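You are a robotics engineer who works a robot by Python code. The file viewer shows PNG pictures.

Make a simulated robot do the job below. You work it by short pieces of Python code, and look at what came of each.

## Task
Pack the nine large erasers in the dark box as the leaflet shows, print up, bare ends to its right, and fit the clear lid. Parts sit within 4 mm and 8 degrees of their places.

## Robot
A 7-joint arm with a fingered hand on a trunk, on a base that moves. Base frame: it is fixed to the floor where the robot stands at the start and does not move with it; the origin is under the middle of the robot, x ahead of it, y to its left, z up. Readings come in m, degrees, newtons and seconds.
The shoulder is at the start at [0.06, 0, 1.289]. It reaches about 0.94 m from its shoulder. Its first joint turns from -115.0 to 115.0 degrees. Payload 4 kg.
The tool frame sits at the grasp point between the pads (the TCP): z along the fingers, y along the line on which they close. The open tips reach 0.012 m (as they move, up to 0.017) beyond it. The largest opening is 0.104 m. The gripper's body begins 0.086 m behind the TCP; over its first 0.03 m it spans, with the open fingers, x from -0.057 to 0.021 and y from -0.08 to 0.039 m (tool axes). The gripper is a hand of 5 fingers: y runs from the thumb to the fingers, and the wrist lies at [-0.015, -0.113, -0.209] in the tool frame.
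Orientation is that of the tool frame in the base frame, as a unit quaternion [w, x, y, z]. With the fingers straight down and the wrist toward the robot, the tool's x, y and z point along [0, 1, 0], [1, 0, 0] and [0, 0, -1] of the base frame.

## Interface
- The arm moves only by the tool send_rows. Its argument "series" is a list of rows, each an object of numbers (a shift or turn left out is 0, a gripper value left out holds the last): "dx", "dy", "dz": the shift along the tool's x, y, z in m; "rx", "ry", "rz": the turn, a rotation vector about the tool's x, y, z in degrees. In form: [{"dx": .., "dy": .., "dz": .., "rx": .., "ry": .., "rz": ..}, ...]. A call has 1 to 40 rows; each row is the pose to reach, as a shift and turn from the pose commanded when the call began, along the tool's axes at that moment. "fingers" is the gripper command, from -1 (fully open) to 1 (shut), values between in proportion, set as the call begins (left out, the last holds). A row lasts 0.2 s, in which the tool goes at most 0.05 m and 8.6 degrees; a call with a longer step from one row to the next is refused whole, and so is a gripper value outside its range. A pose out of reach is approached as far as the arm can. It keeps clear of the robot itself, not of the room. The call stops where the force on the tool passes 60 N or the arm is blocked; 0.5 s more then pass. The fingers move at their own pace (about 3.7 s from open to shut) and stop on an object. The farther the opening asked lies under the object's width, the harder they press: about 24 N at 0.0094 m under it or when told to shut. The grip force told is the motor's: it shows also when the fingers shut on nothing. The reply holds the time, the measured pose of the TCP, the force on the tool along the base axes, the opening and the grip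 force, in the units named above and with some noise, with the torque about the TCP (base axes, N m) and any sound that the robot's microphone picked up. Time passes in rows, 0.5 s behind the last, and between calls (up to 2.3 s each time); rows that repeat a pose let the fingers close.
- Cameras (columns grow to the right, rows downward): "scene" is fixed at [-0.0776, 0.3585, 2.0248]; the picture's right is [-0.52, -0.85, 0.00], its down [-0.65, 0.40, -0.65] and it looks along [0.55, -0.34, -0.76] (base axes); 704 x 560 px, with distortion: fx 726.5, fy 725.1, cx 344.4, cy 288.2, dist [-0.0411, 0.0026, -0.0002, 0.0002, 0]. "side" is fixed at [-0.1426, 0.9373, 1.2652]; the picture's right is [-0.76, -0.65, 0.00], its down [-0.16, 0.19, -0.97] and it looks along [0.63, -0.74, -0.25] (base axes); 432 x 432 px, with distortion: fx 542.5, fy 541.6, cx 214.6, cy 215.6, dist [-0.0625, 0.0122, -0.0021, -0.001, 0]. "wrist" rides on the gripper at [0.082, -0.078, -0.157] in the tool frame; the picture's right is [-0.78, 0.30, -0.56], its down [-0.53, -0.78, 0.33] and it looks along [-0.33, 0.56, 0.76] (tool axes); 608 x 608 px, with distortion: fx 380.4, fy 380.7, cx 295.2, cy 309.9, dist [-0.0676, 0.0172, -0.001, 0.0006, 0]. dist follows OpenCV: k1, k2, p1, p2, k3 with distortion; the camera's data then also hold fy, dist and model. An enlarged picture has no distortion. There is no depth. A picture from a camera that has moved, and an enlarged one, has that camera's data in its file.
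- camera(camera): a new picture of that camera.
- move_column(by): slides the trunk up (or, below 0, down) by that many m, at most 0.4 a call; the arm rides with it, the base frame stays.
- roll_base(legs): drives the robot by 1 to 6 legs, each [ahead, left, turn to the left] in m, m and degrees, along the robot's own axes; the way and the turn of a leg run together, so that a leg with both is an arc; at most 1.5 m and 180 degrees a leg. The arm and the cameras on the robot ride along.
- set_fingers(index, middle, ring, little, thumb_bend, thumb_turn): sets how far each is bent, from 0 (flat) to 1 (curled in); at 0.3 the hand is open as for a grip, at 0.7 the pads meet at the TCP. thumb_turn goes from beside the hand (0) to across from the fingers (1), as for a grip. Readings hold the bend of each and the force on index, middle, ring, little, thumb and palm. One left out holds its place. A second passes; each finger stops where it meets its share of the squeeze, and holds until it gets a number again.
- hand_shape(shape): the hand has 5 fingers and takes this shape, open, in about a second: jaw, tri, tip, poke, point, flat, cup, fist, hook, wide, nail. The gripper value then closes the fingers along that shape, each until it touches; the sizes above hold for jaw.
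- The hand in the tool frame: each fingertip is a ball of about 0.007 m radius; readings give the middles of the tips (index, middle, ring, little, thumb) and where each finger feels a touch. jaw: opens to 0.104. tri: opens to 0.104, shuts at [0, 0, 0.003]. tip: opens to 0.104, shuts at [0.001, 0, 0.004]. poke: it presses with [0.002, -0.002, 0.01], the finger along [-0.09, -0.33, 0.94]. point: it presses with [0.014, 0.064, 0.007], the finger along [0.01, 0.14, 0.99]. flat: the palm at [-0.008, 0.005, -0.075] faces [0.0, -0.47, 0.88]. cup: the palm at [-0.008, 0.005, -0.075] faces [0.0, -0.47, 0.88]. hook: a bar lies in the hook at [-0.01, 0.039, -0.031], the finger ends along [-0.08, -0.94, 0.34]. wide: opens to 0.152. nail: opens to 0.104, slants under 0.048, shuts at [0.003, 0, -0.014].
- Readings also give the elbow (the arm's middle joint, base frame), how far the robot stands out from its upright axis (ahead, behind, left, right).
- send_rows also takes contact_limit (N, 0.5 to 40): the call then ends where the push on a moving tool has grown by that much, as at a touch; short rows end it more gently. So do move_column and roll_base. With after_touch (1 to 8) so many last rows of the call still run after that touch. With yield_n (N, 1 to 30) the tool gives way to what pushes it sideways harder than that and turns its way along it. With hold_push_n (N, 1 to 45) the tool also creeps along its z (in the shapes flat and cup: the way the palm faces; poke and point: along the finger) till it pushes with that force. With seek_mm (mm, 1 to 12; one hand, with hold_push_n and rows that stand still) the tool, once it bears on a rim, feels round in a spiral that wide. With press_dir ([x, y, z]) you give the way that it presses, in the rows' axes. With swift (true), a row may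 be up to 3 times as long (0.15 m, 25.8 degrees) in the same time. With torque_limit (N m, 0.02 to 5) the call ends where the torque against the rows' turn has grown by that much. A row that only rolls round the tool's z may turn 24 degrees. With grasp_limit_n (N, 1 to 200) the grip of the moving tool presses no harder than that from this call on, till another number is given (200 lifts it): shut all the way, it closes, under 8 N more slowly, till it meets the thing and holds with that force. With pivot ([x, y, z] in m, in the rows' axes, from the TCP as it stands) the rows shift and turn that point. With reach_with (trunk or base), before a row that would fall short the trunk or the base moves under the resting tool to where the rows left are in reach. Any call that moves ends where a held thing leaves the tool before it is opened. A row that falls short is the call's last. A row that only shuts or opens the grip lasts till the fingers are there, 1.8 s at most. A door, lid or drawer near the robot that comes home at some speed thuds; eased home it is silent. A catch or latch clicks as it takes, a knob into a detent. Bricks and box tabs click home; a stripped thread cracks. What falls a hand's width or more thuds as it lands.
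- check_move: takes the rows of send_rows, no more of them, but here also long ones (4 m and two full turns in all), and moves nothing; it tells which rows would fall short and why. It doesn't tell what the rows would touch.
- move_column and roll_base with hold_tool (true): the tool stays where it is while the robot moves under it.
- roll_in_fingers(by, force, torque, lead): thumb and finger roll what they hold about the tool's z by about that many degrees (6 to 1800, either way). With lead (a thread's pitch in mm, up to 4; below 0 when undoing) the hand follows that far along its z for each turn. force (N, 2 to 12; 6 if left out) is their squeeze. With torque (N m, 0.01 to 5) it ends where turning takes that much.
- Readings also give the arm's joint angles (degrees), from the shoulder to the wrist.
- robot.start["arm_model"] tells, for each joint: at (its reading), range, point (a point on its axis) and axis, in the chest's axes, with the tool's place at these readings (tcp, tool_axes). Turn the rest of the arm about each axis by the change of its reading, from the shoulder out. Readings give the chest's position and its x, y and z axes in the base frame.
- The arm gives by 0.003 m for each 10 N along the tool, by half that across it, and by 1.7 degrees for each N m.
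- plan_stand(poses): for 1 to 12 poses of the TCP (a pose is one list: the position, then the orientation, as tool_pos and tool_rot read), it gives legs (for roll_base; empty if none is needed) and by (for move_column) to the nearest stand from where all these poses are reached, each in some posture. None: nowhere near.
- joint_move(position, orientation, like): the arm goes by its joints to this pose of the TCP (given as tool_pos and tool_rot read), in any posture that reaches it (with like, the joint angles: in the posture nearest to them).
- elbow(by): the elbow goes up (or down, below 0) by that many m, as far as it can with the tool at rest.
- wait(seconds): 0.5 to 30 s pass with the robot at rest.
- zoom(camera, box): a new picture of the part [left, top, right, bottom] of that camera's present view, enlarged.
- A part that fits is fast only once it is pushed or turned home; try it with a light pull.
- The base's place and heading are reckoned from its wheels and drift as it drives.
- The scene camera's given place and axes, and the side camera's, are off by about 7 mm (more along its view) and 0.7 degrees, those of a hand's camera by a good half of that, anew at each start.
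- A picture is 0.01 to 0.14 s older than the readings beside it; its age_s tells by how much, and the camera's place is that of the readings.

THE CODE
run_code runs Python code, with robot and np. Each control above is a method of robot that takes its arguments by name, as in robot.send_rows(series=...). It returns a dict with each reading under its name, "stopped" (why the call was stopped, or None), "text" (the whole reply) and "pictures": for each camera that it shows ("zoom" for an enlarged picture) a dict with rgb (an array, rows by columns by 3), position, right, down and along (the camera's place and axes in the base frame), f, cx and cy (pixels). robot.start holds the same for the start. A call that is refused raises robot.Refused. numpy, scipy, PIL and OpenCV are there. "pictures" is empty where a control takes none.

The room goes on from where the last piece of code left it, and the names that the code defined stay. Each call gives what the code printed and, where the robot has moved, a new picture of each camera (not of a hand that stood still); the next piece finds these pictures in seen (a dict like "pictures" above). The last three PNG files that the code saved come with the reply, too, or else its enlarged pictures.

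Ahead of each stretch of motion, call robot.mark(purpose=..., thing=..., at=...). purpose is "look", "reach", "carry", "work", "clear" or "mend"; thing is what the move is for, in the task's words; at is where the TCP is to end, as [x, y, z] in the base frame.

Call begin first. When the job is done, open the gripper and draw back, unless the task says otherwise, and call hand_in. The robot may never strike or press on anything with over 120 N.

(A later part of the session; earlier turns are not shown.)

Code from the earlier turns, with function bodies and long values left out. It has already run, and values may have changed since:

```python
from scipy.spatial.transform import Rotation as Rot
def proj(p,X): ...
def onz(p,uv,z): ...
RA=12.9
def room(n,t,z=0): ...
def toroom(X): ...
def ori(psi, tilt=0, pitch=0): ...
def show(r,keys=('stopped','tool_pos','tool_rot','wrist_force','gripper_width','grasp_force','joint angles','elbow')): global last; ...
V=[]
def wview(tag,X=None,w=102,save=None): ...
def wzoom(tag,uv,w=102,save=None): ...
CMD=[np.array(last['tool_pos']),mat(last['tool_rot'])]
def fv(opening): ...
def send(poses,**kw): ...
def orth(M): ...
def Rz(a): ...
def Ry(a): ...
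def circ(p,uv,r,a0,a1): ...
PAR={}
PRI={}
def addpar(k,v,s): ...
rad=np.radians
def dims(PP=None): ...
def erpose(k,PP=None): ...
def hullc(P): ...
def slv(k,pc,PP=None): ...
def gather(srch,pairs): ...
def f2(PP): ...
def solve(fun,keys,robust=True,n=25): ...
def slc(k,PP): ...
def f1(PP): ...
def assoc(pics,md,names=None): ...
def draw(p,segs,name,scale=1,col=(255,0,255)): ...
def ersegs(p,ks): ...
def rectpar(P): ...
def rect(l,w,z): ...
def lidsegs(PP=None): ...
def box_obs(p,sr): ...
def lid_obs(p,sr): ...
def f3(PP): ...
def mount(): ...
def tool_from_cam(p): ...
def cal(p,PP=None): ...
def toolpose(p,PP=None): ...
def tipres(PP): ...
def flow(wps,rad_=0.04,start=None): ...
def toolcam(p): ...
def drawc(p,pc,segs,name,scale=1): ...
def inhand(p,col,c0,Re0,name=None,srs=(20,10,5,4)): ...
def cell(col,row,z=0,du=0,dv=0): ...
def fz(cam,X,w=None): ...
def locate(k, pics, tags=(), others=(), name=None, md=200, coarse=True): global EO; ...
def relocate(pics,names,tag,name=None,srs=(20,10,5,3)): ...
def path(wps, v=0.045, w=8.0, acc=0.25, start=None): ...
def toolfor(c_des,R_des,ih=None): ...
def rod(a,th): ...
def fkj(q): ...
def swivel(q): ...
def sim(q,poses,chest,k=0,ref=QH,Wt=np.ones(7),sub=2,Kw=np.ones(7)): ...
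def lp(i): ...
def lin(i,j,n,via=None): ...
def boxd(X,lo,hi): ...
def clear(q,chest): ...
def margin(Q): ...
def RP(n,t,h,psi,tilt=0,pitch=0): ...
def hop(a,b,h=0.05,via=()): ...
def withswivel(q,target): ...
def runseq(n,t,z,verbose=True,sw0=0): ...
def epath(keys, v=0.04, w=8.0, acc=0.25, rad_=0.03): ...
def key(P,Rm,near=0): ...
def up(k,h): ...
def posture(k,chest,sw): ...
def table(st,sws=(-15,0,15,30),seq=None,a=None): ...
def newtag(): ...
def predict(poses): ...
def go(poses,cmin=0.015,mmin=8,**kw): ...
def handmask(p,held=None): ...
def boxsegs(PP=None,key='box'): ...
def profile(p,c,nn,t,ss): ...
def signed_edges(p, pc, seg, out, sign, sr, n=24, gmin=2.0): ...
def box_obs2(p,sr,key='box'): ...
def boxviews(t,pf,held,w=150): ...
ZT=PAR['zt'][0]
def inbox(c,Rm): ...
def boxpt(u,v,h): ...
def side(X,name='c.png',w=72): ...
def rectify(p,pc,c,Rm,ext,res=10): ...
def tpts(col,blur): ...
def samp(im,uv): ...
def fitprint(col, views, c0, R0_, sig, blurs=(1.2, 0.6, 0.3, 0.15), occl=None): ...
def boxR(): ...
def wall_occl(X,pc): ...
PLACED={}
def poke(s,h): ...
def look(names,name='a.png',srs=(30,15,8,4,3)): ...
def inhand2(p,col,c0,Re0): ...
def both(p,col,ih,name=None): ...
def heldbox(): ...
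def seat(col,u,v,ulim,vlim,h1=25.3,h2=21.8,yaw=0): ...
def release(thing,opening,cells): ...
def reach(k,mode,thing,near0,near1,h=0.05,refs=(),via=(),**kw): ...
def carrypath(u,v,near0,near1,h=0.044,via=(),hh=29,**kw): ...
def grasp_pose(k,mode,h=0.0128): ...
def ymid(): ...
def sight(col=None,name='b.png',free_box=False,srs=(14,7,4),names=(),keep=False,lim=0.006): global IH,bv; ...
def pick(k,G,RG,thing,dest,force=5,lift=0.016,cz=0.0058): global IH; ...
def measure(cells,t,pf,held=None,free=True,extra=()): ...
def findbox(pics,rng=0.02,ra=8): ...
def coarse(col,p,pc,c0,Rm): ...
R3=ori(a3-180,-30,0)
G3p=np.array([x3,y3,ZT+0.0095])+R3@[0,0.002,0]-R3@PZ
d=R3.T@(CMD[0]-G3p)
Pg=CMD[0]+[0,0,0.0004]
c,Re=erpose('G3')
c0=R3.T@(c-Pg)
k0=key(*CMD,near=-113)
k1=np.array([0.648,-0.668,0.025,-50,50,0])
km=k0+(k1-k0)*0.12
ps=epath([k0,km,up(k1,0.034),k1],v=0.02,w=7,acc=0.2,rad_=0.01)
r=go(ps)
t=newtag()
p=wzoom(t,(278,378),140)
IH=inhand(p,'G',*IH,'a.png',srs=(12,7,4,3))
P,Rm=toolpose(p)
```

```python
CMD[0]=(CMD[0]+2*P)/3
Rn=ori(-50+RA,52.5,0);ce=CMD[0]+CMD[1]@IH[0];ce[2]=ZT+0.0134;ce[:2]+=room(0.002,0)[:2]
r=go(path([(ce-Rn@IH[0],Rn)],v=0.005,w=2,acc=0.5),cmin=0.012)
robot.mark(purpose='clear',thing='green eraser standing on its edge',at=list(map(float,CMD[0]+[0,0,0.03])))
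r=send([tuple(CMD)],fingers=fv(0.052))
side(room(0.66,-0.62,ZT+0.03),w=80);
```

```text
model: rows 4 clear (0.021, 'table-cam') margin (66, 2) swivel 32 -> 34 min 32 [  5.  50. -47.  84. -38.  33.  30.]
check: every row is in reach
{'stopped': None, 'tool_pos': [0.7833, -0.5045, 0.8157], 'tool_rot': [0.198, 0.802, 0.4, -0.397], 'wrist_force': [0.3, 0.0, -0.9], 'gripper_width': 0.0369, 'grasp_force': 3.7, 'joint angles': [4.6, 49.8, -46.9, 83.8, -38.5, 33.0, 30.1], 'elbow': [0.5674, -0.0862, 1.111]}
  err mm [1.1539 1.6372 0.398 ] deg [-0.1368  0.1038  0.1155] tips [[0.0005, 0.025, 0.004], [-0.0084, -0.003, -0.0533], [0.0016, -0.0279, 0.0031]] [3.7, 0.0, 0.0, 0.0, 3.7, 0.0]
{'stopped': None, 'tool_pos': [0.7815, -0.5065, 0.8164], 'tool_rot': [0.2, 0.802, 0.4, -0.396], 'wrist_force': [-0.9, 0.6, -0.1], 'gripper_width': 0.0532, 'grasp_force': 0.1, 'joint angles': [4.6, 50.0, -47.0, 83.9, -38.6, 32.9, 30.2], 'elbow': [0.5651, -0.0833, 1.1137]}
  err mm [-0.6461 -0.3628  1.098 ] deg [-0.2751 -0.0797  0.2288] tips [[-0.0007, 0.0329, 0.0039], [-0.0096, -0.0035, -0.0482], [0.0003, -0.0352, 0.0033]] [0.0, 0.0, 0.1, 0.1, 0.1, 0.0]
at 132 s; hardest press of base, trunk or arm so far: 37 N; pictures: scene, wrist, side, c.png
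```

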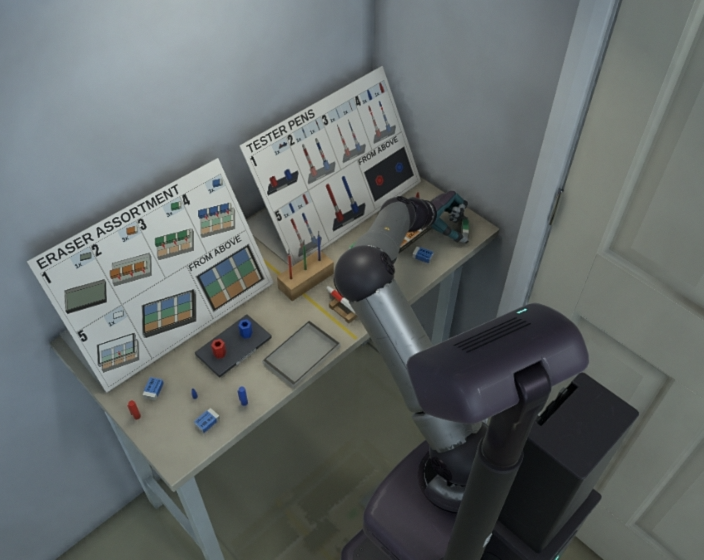

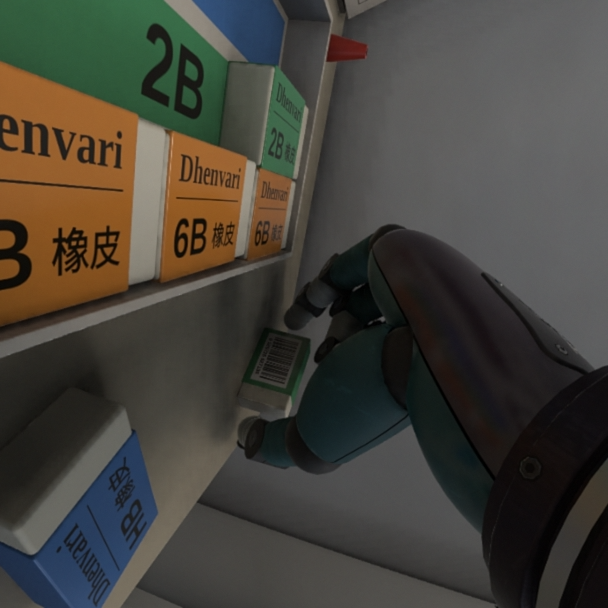

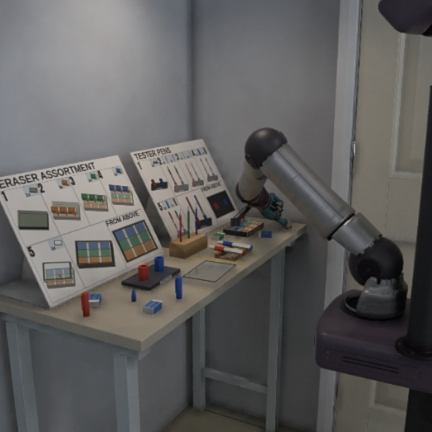

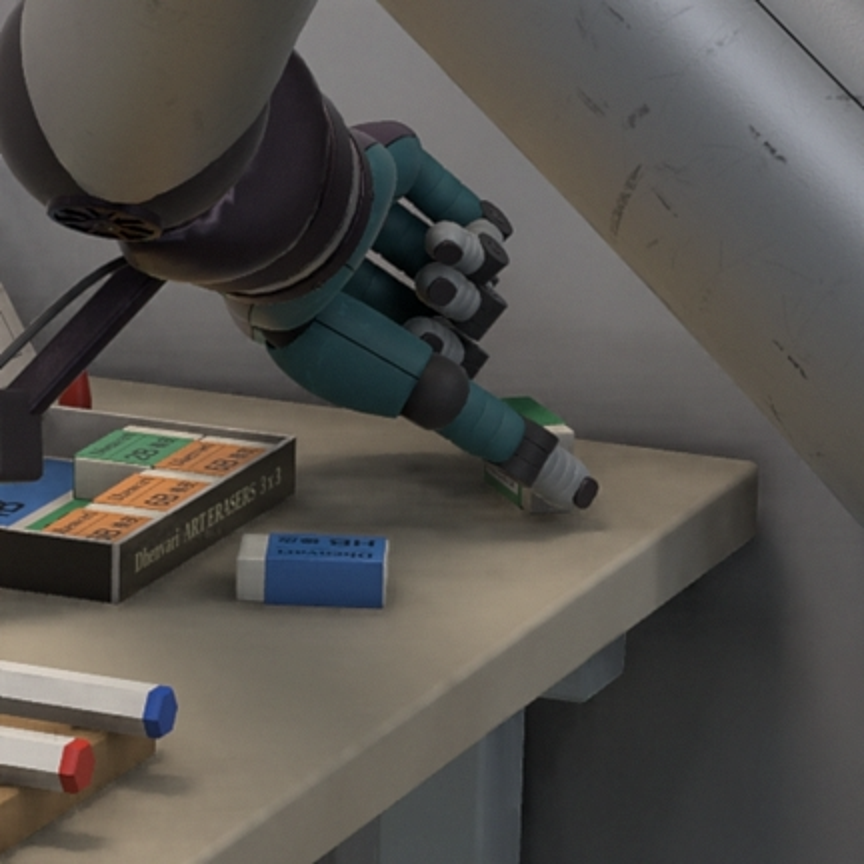

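```python
ax=(CMD[1]@IH[1])[:,0];addpar('G3e',[ce[0],ce[1],np.degrees(np.arctan2(ax[1],ax[0]))],[.02,.02,10]);print(PAR['G3e'])
r=go(path([(CMD[0]+[0,0,0.038],CMD[1])],v=0.016,acc=0.34),cmin=0.012)
x4,y4,a4=PAR['G3e'];R4=ori(a4+90)
def poke2(s,h,fy=0.029): return (np.array([x4,y4,ZT+h/1000+0.004])+R4@np.array([0,-s/1000-fy,0]),R4)
robot.mark(purpose='reach',thing='green eraser standing on its edge',at=list(map(float,poke2(-14,23)[0])))
r=robot.hand_shape(shape='tri');show(r)
k0=key(*CMD,near=-50);k1=key(*poke2(-18.5,44),near=-140)
ps=epath([k0,up(k1,0.055),k1],w=8.5,acc=0.25,rad_=0.012)
r=go(ps,fingers=fv(0.044))
t,pf=sight(None,name=None)
p=wzoom(t,proj(cal(pf),erpose('G3e')[0])[0],140);drawc(p,cal(p),ersegs(p,['G3e']),'a.png')
```

```text
[  0.7776  -0.5103 143.2345]
model: rows 5 clear (0.025, 'table-cam') margin (64, 2) swivel 34 -> 32 min 32 [  5.  46. -46.  82. -38.  36.  25.]
check: every row is in reach
{'stopped': None, 'tool_pos': [0.783, -0.5051, 0.8536], 'tool_rot': [0.198, 0.802, 0.4, -0.396], 'wrist_force': [0.1, -0.2, 0.1], 'gripper_width': 0.0532, 'grasp_force': 0.2, 'joint angles': [5.1, 45.7, -46.4, 82.4, -38.1, 36.1, 25.6], 'elbow': [0.5508, -0.0892, 1.1329]}
  err mm [0.8539 1.0372 0.298 ] deg [-0.0911  0.0118  0.1381] tips [[-0.0007, 0.0329, 0.0039], [-0.0088, -0.0037, -0.0469], [0.0003, -0.0352, 0.0033]] [0.0, 0.0, 0.0, 0.0, 0.1, 0.0]
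{'stopped': None, 'tool_pos': [0.783, -0.5052, 0.8535], 'tool_rot': [0.199, 0.801, 0.401, -0.397], 'wrist_force': [-0.7, 0.4, -0.3], 'gripper_width': 0.095, 'grasp_force': 0.1, 'joint angles': [5.1, 45.7, -46.4, 82.4, -38.1, 36.1, 25.5], 'elbow': [0.5508, -0.0892, 1.1329]}
model: rows 16 clear (0.045, 'wall-cam') margin (33, 6) swivel 32 -> 39 min 31 [ 20.  55. -48.  53.   0.  82.  88.]
check: every row is in reach
{'stopped': None, 'tool_pos': [0.7838, -0.5021, 0.8479], 'tool_rot': [-0.001, 0.949, -0.315, -0.002], 'wrist_force': [-0.5, 0.5, 0.2], 'gripper_width': 0.0444, 'grasp_force': 0.1, 'joint angles': [20.2, 54.7, -47.8, 53.0, 0.3, 81.8, 87.5], 'elbow': [0.5875, -0.1619, 1.0927]}
  err mm [-0.0365 -0.2431 -0.1614] deg [0.181  0.1814 0.0406] tips [[0.0079, 0.0297, 0.0047], [-0.0091, 0.0284, 0.0034], [0.0002, -0.0301, 0.0027]] [0.0, 0.0, 0.1, 0.0, 0.0, 0.1]
box fit [115, 115, 115, 115, 115, 115, 59] med 0.17 [-0.6  0.1 -1.  -0.1  0.2  0.5] tool-cmd [ 0.5 -0.1 -0.6]
at 138 s; hardest press of base, trunk or arm so far: 37 N; pictures: scene, wrist, side, a.png
```

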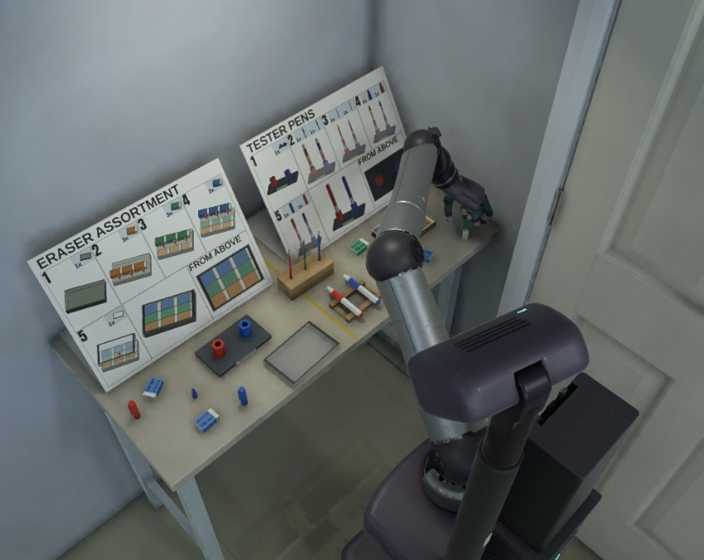

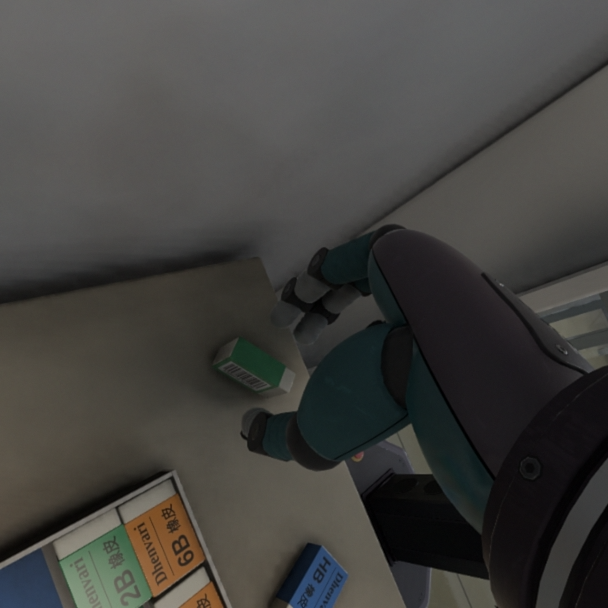

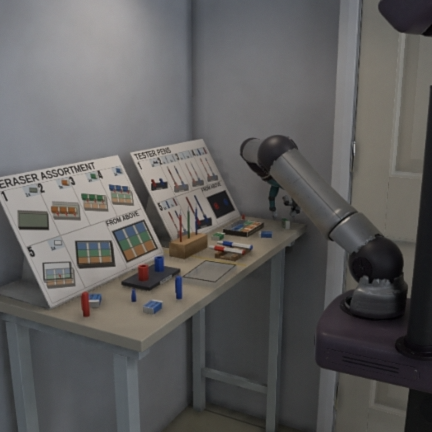

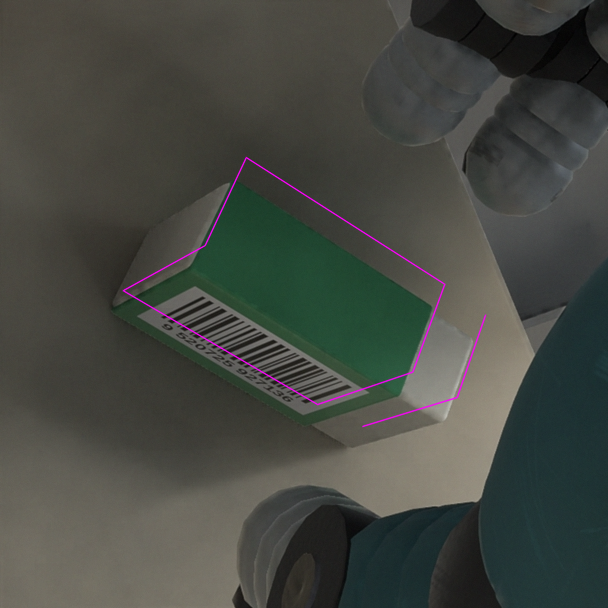

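```python
X=np.array([onz(cal(p),uv,ZT+0.0258) for uv in [(232,182),(191,268),(400,392),(432,307)]]);ax=X[2]+X[3]-X[0]-X[1];ax/=np.linalg.norm(ax);c=X.mean(0)+ax*0.0039
print(c[:2]-[x4,y4],np.degrees(np.arctan2(ax[1],ax[0])));x4,y4=c[:2]
r=go(path([poke2(-17.5,30),poke2(-17,23)],v=0.01,acc=0.5))
robot.mark(purpose='work',thing='green eraser standing on its edge',at=list(map(float,poke2(3,27.5)[0])))
r=go([poke2(-14,23),poke2(-10.5,24.3),poke2(-7,25.6),poke2(-3.5,26.6),poke2(0,27),poke2(3,27.5)])
t,pf=sight(None,name=None)
c=np.array([x4,y4,0])+R4@[0,-0.0205,0];addpar('G4',[c[0],c[1],a4],[.02,.02,10])
p=wzoom(t,proj(cal(pf),erpose('G4')[0])[0],140);side(c+[0,0,ZT]);locate('G4',[p],name='a.png');print(PAR['G4'][:2]-c[:2])
```

```text
[0.0027 0.0028] 143.51954860466145
model: rows 4 clear (0.045, 'wall-cam') margin (33, 6) swivel 39 -> 39 min 39 [ 19.  56. -47.  55.   1.  80.  89.]
check: every row is in reach
{'stopped': None, 'tool_pos': [0.7864, -0.4991, 0.8267], 'tool_rot': [0.0, 0.949, -0.315, 0.002], 'wrist_force': [-0.3, 0.3, 0.6], 'gripper_width': 0.0444, 'grasp_force': 0.0, 'joint angles': [19.4, 55.8, -47.5, 54.9, 0.7, 79.3, 89.1], 'elbow': [0.5905, -0.1592, 1.0838]}
  err mm [-0.9856 -1.2211 -0.3614] deg [-0.0723 -0.2175  0.0406] tips [[0.0079, 0.0297, 0.0047], [-0.0091, 0.0284, 0.0034], [0.0002, -0.0301, 0.0027]] [0.0, 0.0, 0.0, 0.1, 0.1, 0.1]
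model: rows 6 clear (0.05, 'wall-cam') margin (33, 6) swivel 39 -> 39 min 39 [ 18.  56. -47.  53.   1.  82.  90.]
check: every row is in reach
{'stopped': None, 'tool_pos': [0.8004, -0.4807, 0.8334], 'tool_rot': [0.0, 0.949, -0.315, 0.002], 'wrist_force': [-0.3, 0.4, 0.1], 'gripper_width': 0.0444, 'grasp_force': 0.0, 'joint angles': [18.1, 56.1, -47.4, 53.1, 0.8, 81.7, 90.4], 'elbow': [0.5921, -0.1512, 1.0831]}
  err mm [1.0436 1.157  1.8386] deg [-0.0723 -0.2175  0.0406] tips [[0.0079, 0.0297, 0.0047], [-0.0091, 0.0284, 0.0034], [0.0002, -0.0301, 0.0027]] [0.0, 0.1, 0.1, 0.1, 0.1, 0.1]
box fit [146, 147, 147, 68, 147, 89, 146] med 0.42 [-0.6 -0.4  0.2  0.4  0.2 -1.4] tool-cmd [1.1 0.2 0.9]
G4 [  0.795   -0.4886 141.3743] n [('wrist', 'G4', 65)] med 0.34 []
[0.0025 0.0025]
at 141 s; hardest press of base, trunk or arm so far: 37 N; pictures: scene, wrist, side, c.png, a.png
```

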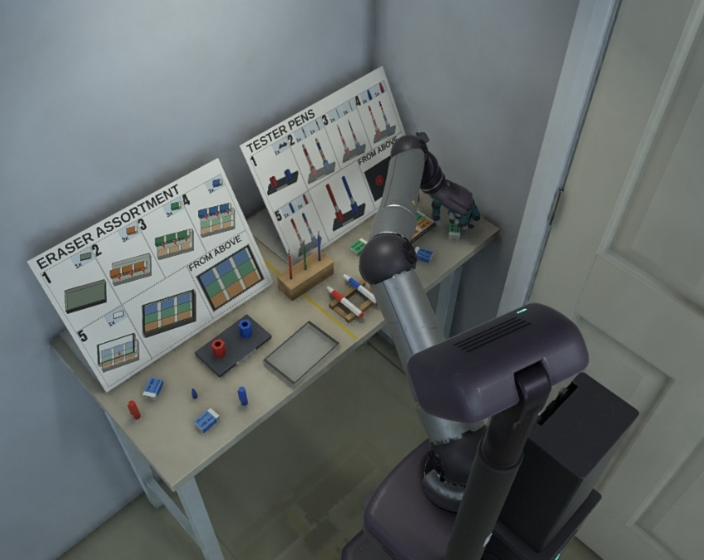

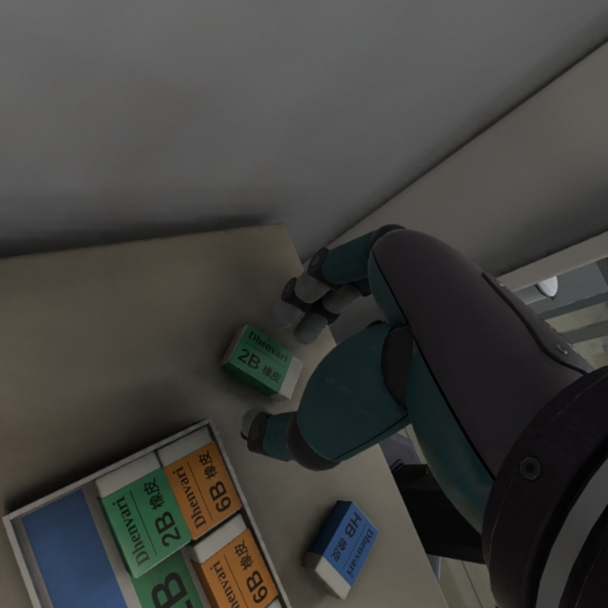

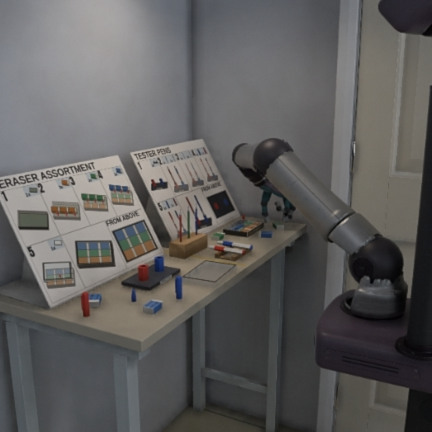

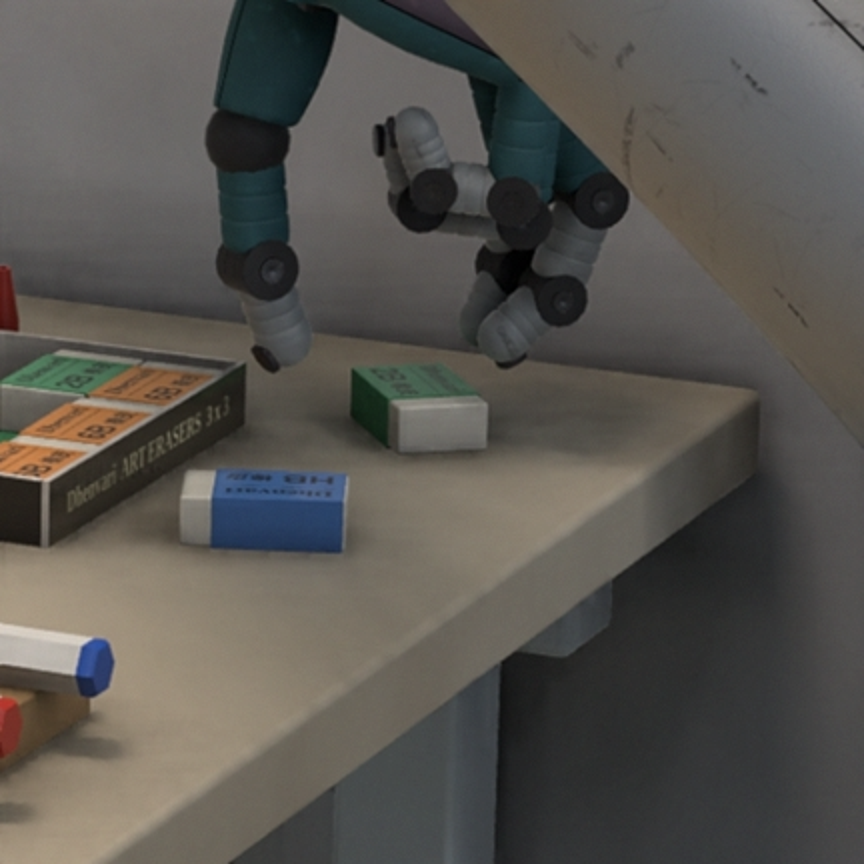

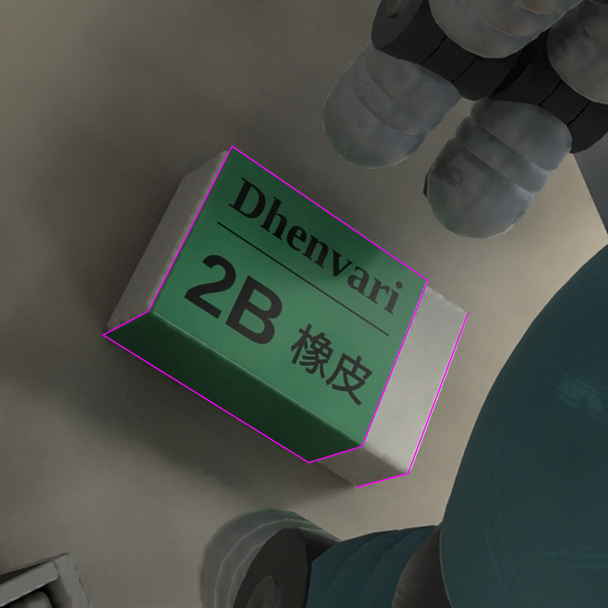

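```python
G,RG=grasp_pose('G4','w',h=0.0132)
robot.mark(purpose='reach',thing='green eraser',at=list(map(float,G)))
r=go(path([(G+[0,0,0.016],RG)],v=0.008,acc=0.5),fingers=fv(0.039))
t,pf,med=look(['G4'],name=None)
r=pick('G4',G,RG,'green eraser',cell(-1,0,0.03),cz=0.006)
if r['grasp_force']>3 and abs(IH[0][2]-0.0058)<0.0015:
    r=go(carrypath(-42.8,0,-140,0,hh=31))
    t,pf=sight('G');measure([(-1,-1)],t,pf,held=IH)
```

```text
model: rows 3 clear (0.055, 'wall-cam') margin (32, 6) swivel 39 -> 40 min 40 [ 18.  58. -48.  52.   0.  83.  92.]
check: every row is in reach
{'stopped': None, 'tool_pos': [0.7944, -0.4887, 0.8293], 'tool_rot': [0.017, 0.945, -0.327, -0.003], 'wrist_force': [0.4, 0.4, 0.1], 'gripper_width': 0.0394, 'grasp_force': 0.1, 'joint angles': [18.0, 57.3, -48.4, 53.0, 0.0, 82.0, 91.8], 'elbow': [0.5954, -0.1524, 1.0761]}
  err mm [-0.5731 -0.1113  0.0386] deg [-0.1572 -0.2736  0.4567] tips [[0.0083, 0.0258, 0.0046], [-0.0093, 0.0271, 0.0039], [0.0, -0.0268, 0.0032]] [0.0, 0.0, 0.1, 0.1, 0.1, 0.0]
look [('G4', 40)] med 0.49 [-0.8  0.4 -0.9  0.1  0.7 -1.4] tool-cmd [-0.4 -0.2 -0.7]
{'stopped': None, 'tool_pos': [0.794, -0.4896, 0.8145], 'tool_rot': [0.016, 0.943, -0.331, -0.009], 'wrist_force': [-0.2, -0.5, -0.3], 'gripper_width': 0.0394, 'grasp_force': 0.1, 'joint angles': [18.2, 58.5, -48.0, 53.2, 0.3, 81.6, 92.5], 'elbow': [0.5967, -0.1534, 1.0708]}
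  err mm [-0.9731 -1.0113  0.8386] deg [ 0.1719  0.3311 -0.0636] tips [[0.0083, 0.0258, 0.0046], [-0.0093, 0.0271, 0.0039], [0.0, -0.0268, 0.0032]] [0.0, 0.0, 0.1, 0.0, 0.1, 0.1]
in hand mm [ 0.89 -0.91  6.59] rot [ 0.52  1.13 -0.34] n 53 med 0.22 sd [0.14 0.13 0.26] [0.46 0.27 0.13]
  by print mm [-7.99  7.19 19.62] rot [-10.86 -13.01   4.82] rms 2.16
height trim 2.0
{'stopped': None, 'tool_pos': [0.7942, -0.4872, 0.813], 'tool_rot': [0.015, 0.943, -0.331, -0.007], 'wrist_force': [-0.1, 0.2, 1.5], 'gripper_width': 0.0221, 'grasp_force': 3.5, 'joint angles': [18.2, 58.5, -48.0, 53.2, 0.4, 81.5, 92.6], 'elbow': [0.5967, -0.1534, 1.0708]}
  err mm [-0.7731  1.3887  1.3386] deg [ 0.2043  0.0769 -0.0605] tips [[0.0085, 0.0165, 0.0038], [-0.009, 0.0168, 0.004], [0.0, -0.0226, 0.0036]] [1.0, 0.9, 0.0, 0.0, 2.9, 0.0]
{'stopped': None, 'tool_pos': [0.7946, -0.4895, 0.8296], 'tool_rot': [0.017, 0.943, -0.332, -0.008], 'wrist_force': [0.2, 0.9, -0.4], 'gripper_width': 0.022, 'grasp_force': 4.4, 'joint angles': [18.6, 57.6, -48.3, 52.0, 0.0, 83.2, 91.6], 'elbow': [0.598, -0.1549, 1.0751]}
  err mm [-0.3731 -0.9113  0.3386] deg [ 0.0252  0.2589 -0.1691] tips [[0.0093, 0.0173, 0.0039], [-0.0089, 0.0161, 0.0047], [0.0007, -0.0204, 0.0034]] [2.1, 3.0, 0.1, 0.0, 5.3, 0.1]
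touch [[0.009, 0.0119, 0.0033], [-0.0078, 0.0116, 0.0039], None, None, [0.0002, -0.0153, 0.0041]]
in hand mm [-2.33 -2.32  5.44] rot [2.02 4.85 0.39] n 16 med 0.12 sd [0.55 0.25 0.44] [3.93 2.12 1.54]
  by print mm [-49.05  42.08  98.5 ] rot [ 40.68 -25.61  28.18] rms 1.6
at 146 s; hardest press of base, trunk or arm so far: 37 N; pictures: scene, wrist, side, a.png
```

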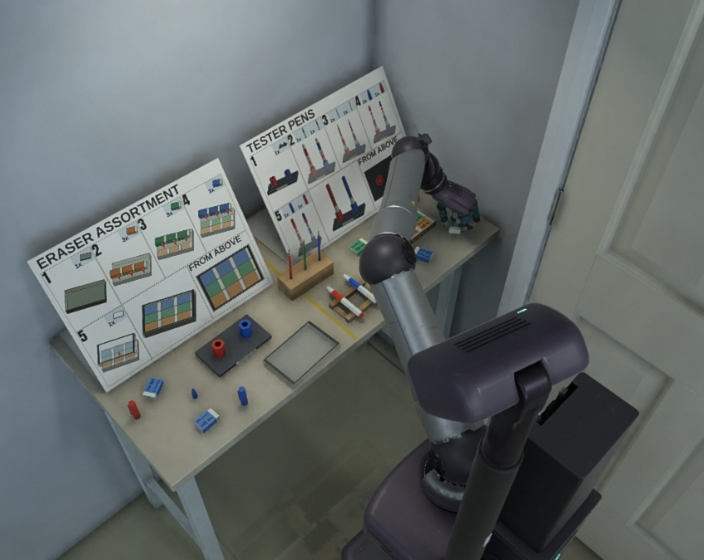

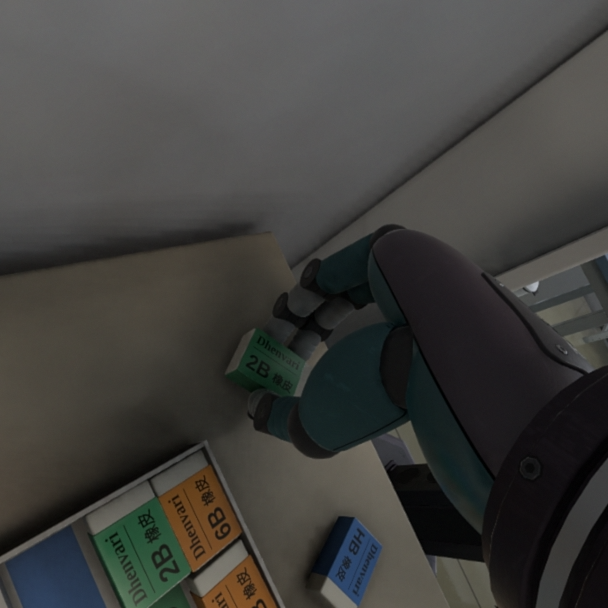

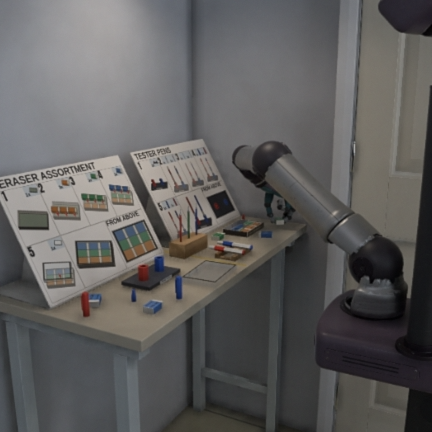

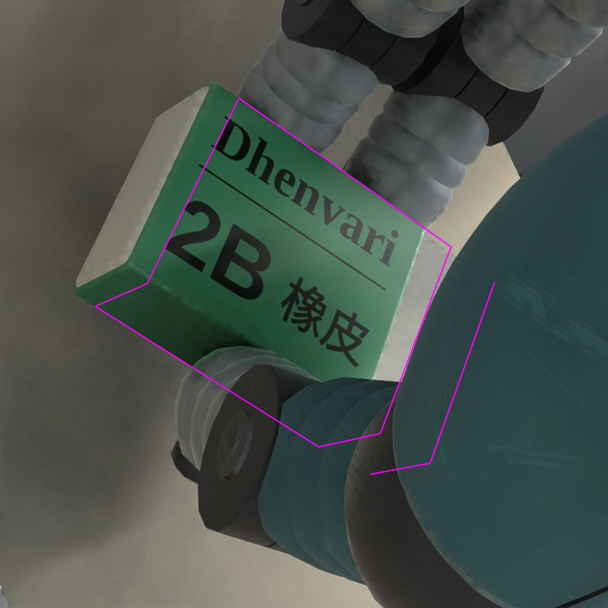

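```python
def inhand2(p,col,c0,Re0):
    p['mask']=handmask(p)
    o=fitprint(col,[(p,toolcam(p))],c0,Re0,[.003]*3+[rad(5)]*3,blurs=(0.4,0.2,0.12))
    print('  by print mm',(o[0]*1000).round(2),'rot',Rot.from_matrix(o[1]@Re0.T).as_rotvec(degrees=True).round(2),'rms',round(o[2],2));return o[0],o[1]
def both(p,col,ih,name=None):
    e=inhand(p,col,*ih,name,srs=(14,7,4));f=inhand2(p,col,*e)
    if np.linalg.norm(e[0]-f[0])>0.0015: return e
    return (e[0]+f[0])/2,orth(e[1]+f[1])
IH=both(V[-1],'G',(np.array([0.0009,ymid(),0.0058]),RG.T@erpose('G4')[1]),'c.png')
if abs(IH[0][2]-0.0058)<0.0015:
    r=go(carrypath(-42.8,0,-140,0,hh=31))
    t,pf=sight('G');measure([(-1,-1)],t,pf,held=IH)
```

```text
in hand mm [ 1.41 -1.93  5.77] rot [0.57 0.98 1.83] n 42 med 0.22 sd [0.17 0.16 0.31] [0.55 0.31 0.14]
  by print mm [ 0.74 -1.39  6.42] rot [-0.64 -0.76 -0.04] rms 1.35
model: rows 24 clear (0.054, 'wall-cam') margin (31, 6) swivel 40 -> -18 min -18 [ 64.  36.  30.  81.  15.  39. -55.]
check: every row is in reach
{'stopped': None, 'tool_pos': [0.8532, -0.3491, 0.8381], 'tool_rot': [0.014, 0.612, 0.791, 0.014], 'wrist_force': [0.0, 0.1, -0.2], 'gripper_width': 0.022, 'grasp_force': 5.0, 'joint angles': [63.6, 35.4, 28.6, 80.8, 16.8, 39.3, -55.9], 'elbow': [0.4357, -0.2836, 1.1718]}
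  err mm [-0.8479  0.5959  0.8739] deg [ 0.373   0.0848 -0.3538] tips [[0.0093, 0.0173, 0.0039], [-0.0089, 0.0161, 0.0047], [0.0007, -0.0204, 0.0034]] [2.3, 3.2, 0.0, 0.1, 5.3, 0.0]
in hand mm [ 1.35 -2.05  5.53] rot [ 0.21 -0.28  0.21] n 40 med 0.17 sd [0.16 0.17 0.31] [0.58 0.31 0.15]
  by print mm [ 1.09 -1.76  5.74] rot [-0.35  0.09 -0.27] rms 0.51
box fit [235, 235, 235, 235, 165, 157, 235] med 0.16 [ 0.5 -0.7  0.7  1.5  0.2  0. ] tool-cmd [-0.8  0.3  0.6]
held eraser in box [-43.44  -1.03  32.08] [-0.05  0.18 -0.44]
(-1, -1) [-43.28 -27.15   9.11] [-0.02  0.17  0.63] rms 0.73 match 0.86
at 151 s; hardest press of base, trunk or arm so far: 37 N; pictures: scene, wrist, side, c.png, a.png, b.png
```

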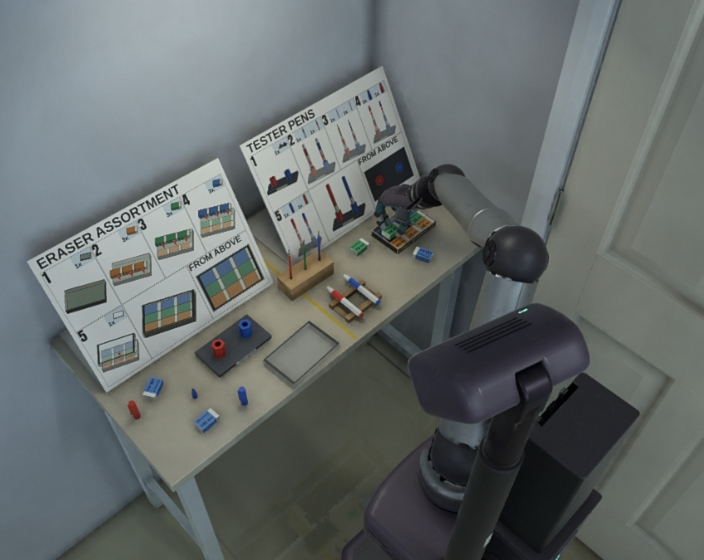

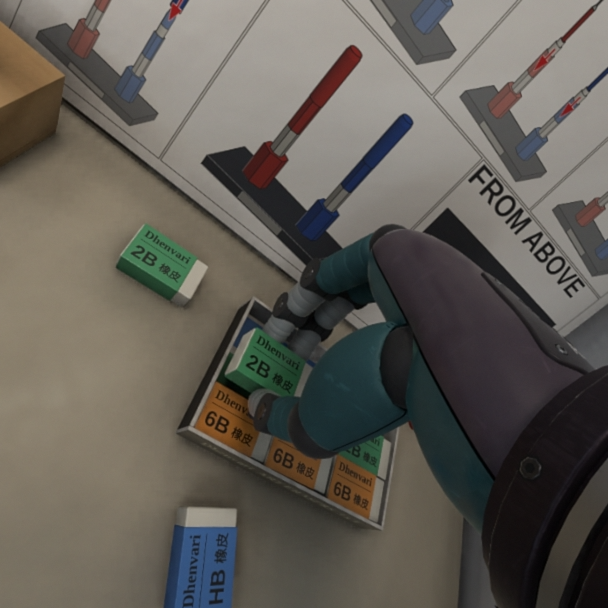

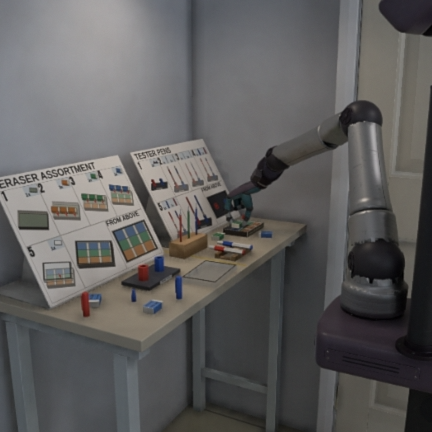

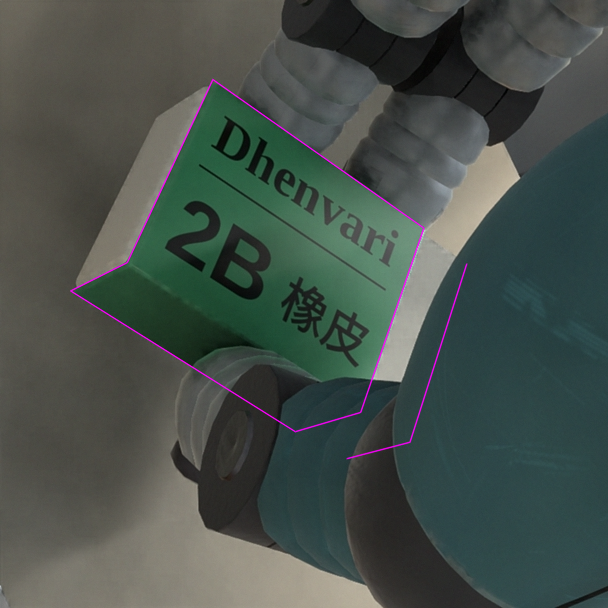

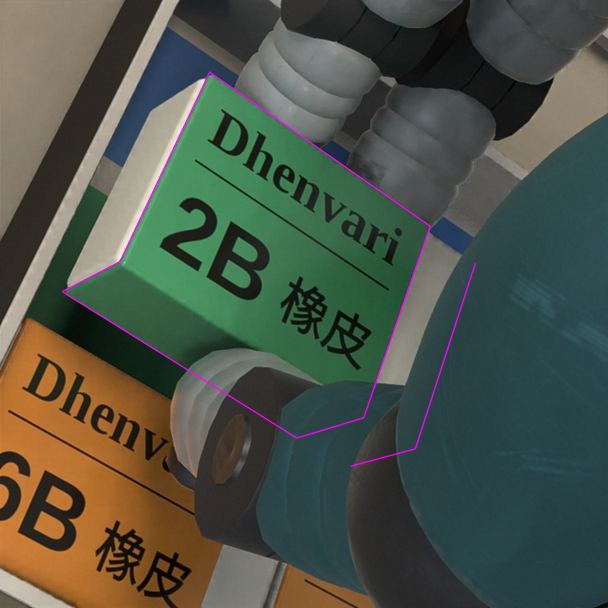

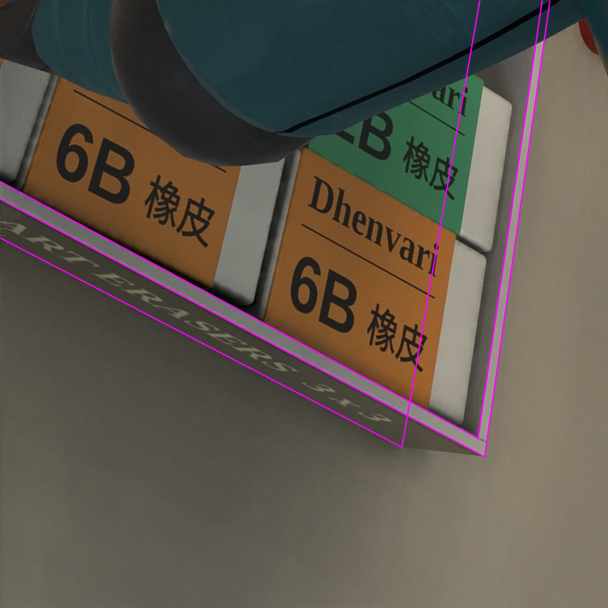

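```python
def seat(col,u,v,ulim,vlim,h=24.7,yaw=0,hmax=None):
    for i in range(4):
        x,rv=heldbox();g=1 if i==0 else 0.8
        r=send(path([toolfor(boxpt(x[0]+(u-x[0])*g,x[1]+(v-x[1])*g,h),boxR()@Rz(yaw))],v=0.005,acc=0.5));sight(col,name=None,keep=True,srs=(10,5,4));x,rv=heldbox()
        if ulim[0]<=x[0]<=ulim[1] and vlim[0]<=x[1]<=vlim[1] and x[2]<(hmax or h+1.3): return True
    return False
if seat('G',-43.0,-0.2,(-43.6,-42.2),(-0.8,0.9),yaw=0.4):
    t,pf=release('green eraser',0.031,[(-1,0),(-1,-1)])
```

```text
{'stopped': None, 'tool_pos': [0.8539, -0.3497, 0.8294], 'tool_rot': [0.017, 0.605, 0.796, 0.008], 'wrist_force': [0.0, 0.5, -0.4], 'gripper_width': 0.022, 'grasp_force': 5.1, 'joint angles': [63.4, 36.2, 28.7, 81.0, 16.4, 38.5, -57.0], 'elbow': [0.433, -0.2854, 1.1715]}
  err mm [-0.2144 -0.0732 -1.0731] deg [-0.6379  0.1973  0.129 ] tips [[0.0093, 0.0173, 0.0039], [-0.0089, 0.0161, 0.0047], [0.0007, -0.0204, 0.0034]] [2.3, 3.0, 0.0, 0.1, 5.3, 0.1]
  by print mm [ 1.1  -1.78  5.72] rot [-0.15  0.03 -0.12] rms 0.53
box fit [217, 217, 217, 217, 150, 97, 151] med 0.13 [ 1.3  0.2  0.8  2.1 -0.5 -0.5] tool-cmd [ 0.5  0.3 -0.7]
held eraser in box [-43.09   0.35  24.03] [-0.22 -0.43  0.48]
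{'stopped': None, 'tool_pos': [0.8539, -0.3499, 0.8295], 'tool_rot': [0.018, 0.605, 0.796, 0.009], 'wrist_force': [-0.6, -0.3, 0.5], 'gripper_width': 0.0298, 'grasp_force': 0.1, 'joint angles': [63.5, 36.2, 28.7, 81.0, 16.4, 38.5, -57.1], 'elbow': [0.433, -0.2854, 1.1715]}
  err mm [-0.7454 -0.538  -0.3082] deg [-0.1499 -0.0782  0.0514] tips [[0.0103, 0.0221, 0.0034], [-0.0076, 0.0222, 0.0038], [-0.0001, -0.0228, 0.0027]] [0.0, 0.0, 0.0, 0.0, 0.0, 0.0]
box fit [231, 231, 231, 231, 164, 154, 165] med 0.16 [ 1.4  0.   0.7  1.6  0.3 -0.7] tool-cmd [ 0.  -0.3 -0. ]
(-1, 0) [-40.84   0.76   9.11] [ 0.04  0.12 -2.54] rms 0.66 match 0.85
(-1, -1) [-43.24 -27.15   9.03] [-0.12  0.21  0.6 ] rms 0.92 match 0.84
at 154 s; hardest press of base, trunk or arm so far: 37 N; pictures: scene, wrist, side, a.png
```

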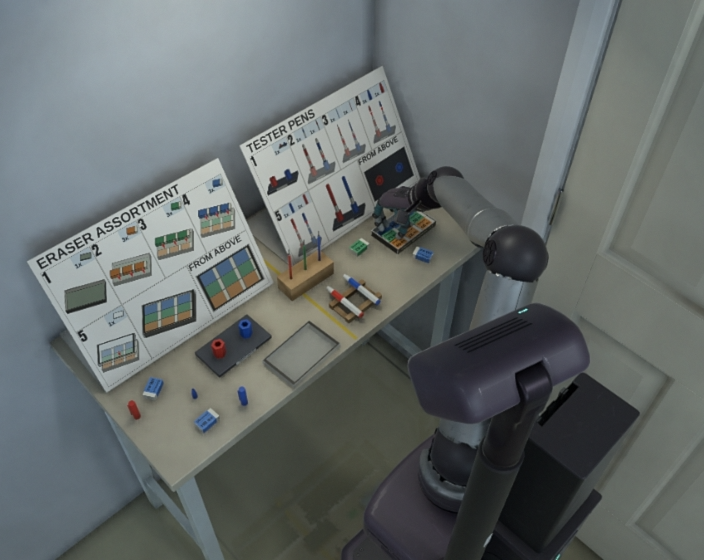

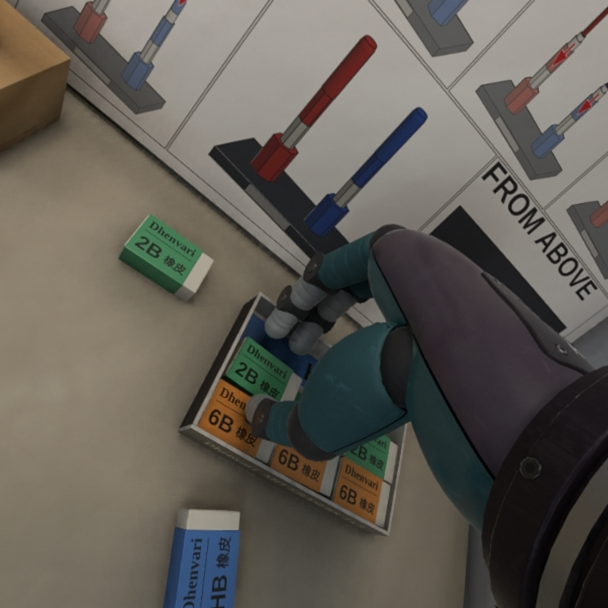

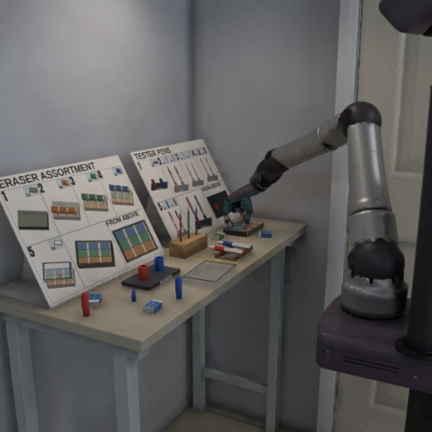

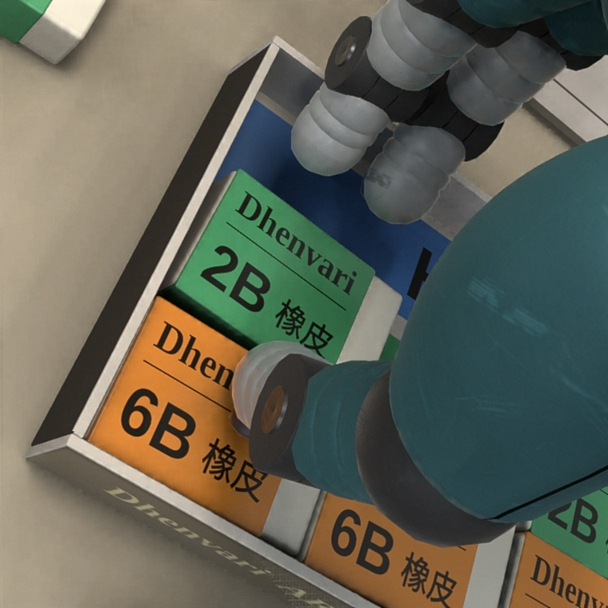

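```python
def boxlook(names):
    PRI['box']=PAR['box'].copy();old=PAR['box'].copy()
    t=newtag();pf=wview(t);pf['mask']=handmask(pf);findbox([pf],0.012,5)
    if not names:
        t,pf=sight(None,name=None)
    else: t,pf=sight(None,name=None,free_box=True,names=names)
    print('box moved',PAR['box']-old);return t,pf
def snug(ci,du,names,thing='green eraser'):
    RBX=ori(PAR['box'][2]+90,0,1);u0,v0,a0=PLACED[ci,0];x,_=inbox(*CMD);fy=39.4
    v1=v0+13+abs(a0)*0.16+2.2+6.5-fy;v2=11.2+6.3-fy;ua=u0-du*0.5
    robot.mark(purpose='work',thing=thing,at=list(map(float,boxpt(ua+du,v2,18))))
    r=send([(boxpt(x[0],x[1],34),CMD[1]),(boxpt(x[0],x[1]-1,35),CMD[1])]+path([(boxpt(ua,v1,34),RBX)],v=0.006,acc=0.5,start=(boxpt(x[0],x[1]-1,35),CMD[1])),fingers=fv(0.066))
    t,pf=sight(None,name=None);T=np.array(last['fingertips'])*1000;d=fy-(T[0,1]+T[1,1])/2;v1+=d;v2+=d;print('thumb pad',v1+T[4,1]+7.5)
    r=send(path([(boxpt(ua,v1,18),RBX)],v=0.008,acc=0.5))
    t,pf=sight(None,name=None);x,_=inbox(*CMD);print(x,v1,v2)
    if max(last['finger forces'])>2.5: return
    r=send(path([(boxpt(ua+du*0.15,v1-2,18),RBX),(boxpt(ua+du,v2,18),RBX)],v=0.003,acc=0.5))
    t,pf=boxlook(names);print(inbox(*CMD)[0]);measure([(ci,0),(ci,-1)],t,pf)
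snug(-1,-6,('G1','B1'))
```

```text
{'stopped': None, 'tool_pos': [0.8373, -0.3571, 0.8346], 'tool_rot': [0.007, 0.62, 0.784, 0.008], 'wrist_force': [0.1, 0.4, -0.4], 'gripper_width': 0.0665, 'grasp_force': 0.0, 'joint angles': [64.9, 34.1, 28.1, 82.9, 17.1, 39.3, -55.8], 'elbow': [0.4222, -0.2758, 1.1797]}
  err mm [-0.1392  0.5683  0.5386] deg [-0.0093 -0.2252  0.2183] tips [[0.0082, 0.0398, 0.0034], [-0.0077, 0.0395, 0.0042], [0.0003, -0.041, 0.0033]] [0.1, 0.0, 0.0, 0.1, 0.0, 0.0]
box fit [147, 147, 147, 147, 108, 147, 147] med 0.15 [ 0.9  0.6  0.2  2.5  0.  -1.4] tool-cmd [0.2 0.7 0.2]
thumb pad -50.28694295306269
{'stopped': None, 'tool_pos': [0.8378, -0.3576, 0.8167], 'tool_rot': [0.007, 0.62, 0.784, 0.007], 'wrist_force': [-0.3, 0.4, 0.5], 'gripper_width': 0.0665, 'grasp_force': 0.0, 'joint angles': [65.1, 35.6, 28.3, 83.7, 17.2, 37.3, -57.0], 'elbow': [0.4296, -0.287, 1.1734]}
  err mm [ 0.6043  0.125  -1.3614] deg [-0.0991 -0.154   0.2177] tips [[0.0082, 0.0398, 0.0034], [-0.0077, 0.0395, 0.0042], [0.0003, -0.041, 0.0033]] [0.1, 0.0, 0.0, 0.1, 0.0, 0.0]
box fit [138, 138, 138, 138, 97, 54, 138] med 0.14 [ 1.3 -0.7  0.3  2.5 -0.6 -1.2] tool-cmd [ 0.7 -0.8 -0.7]
[-36.8596 -16.2935  17.2861] -16.78694295306269 -22.150000000000006
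{'stopped': None, 'tool_pos': [0.8287, -0.354, 0.8198], 'tool_rot': [0.002, 0.62, 0.784, 0.003], 'wrist_force': [-0.8, 1.4, 0.4], 'gripper_width': 0.0666, 'grasp_force': 0.1, 'joint angles': [65.1, 34.2, 28.1, 85.2, 17.1, 37.4, -56.5], 'elbow': [0.428, -0.281, 1.1792]}
  err mm [-1.9118 -0.9026  1.7386] deg [-0.1018  0.5801  0.2192] tips [[0.0082, 0.0398, 0.0034], [-0.0077, 0.0395, 0.0042], [0.0003, -0.041, 0.0033]] [0.1, 0.2, 0.0, 0.0, 0.1, 0.1]
findbox [-0.002  -0.0003  0.5   ] 0.26
box fit [212, 216, 212, 199, 208, 85, 215] med 0.25 [ 2.4 -0.2 -0.5  1.1  0.1  4.4] tool-cmd [ 0.4 -0.4  1. ]
box moved [0.0003 0.0003 0.5666]
[-43.355  -21.7631  18.9899]
(-1, 0) [-42.22  -1.33   9.01] [0.25 0.17 0.55] rms 0.73 match 0.9
(-1, -1) [-43.38 -27.57   9.07] [0.11 0.14 0.43] rms 0.46 match 0.96
at 158 s; hardest press of base, trunk or arm so far: 37 N; pictures: scene, wrist, side, 575_zoom.png, 576_zoom.png, 577_zoom.png
```

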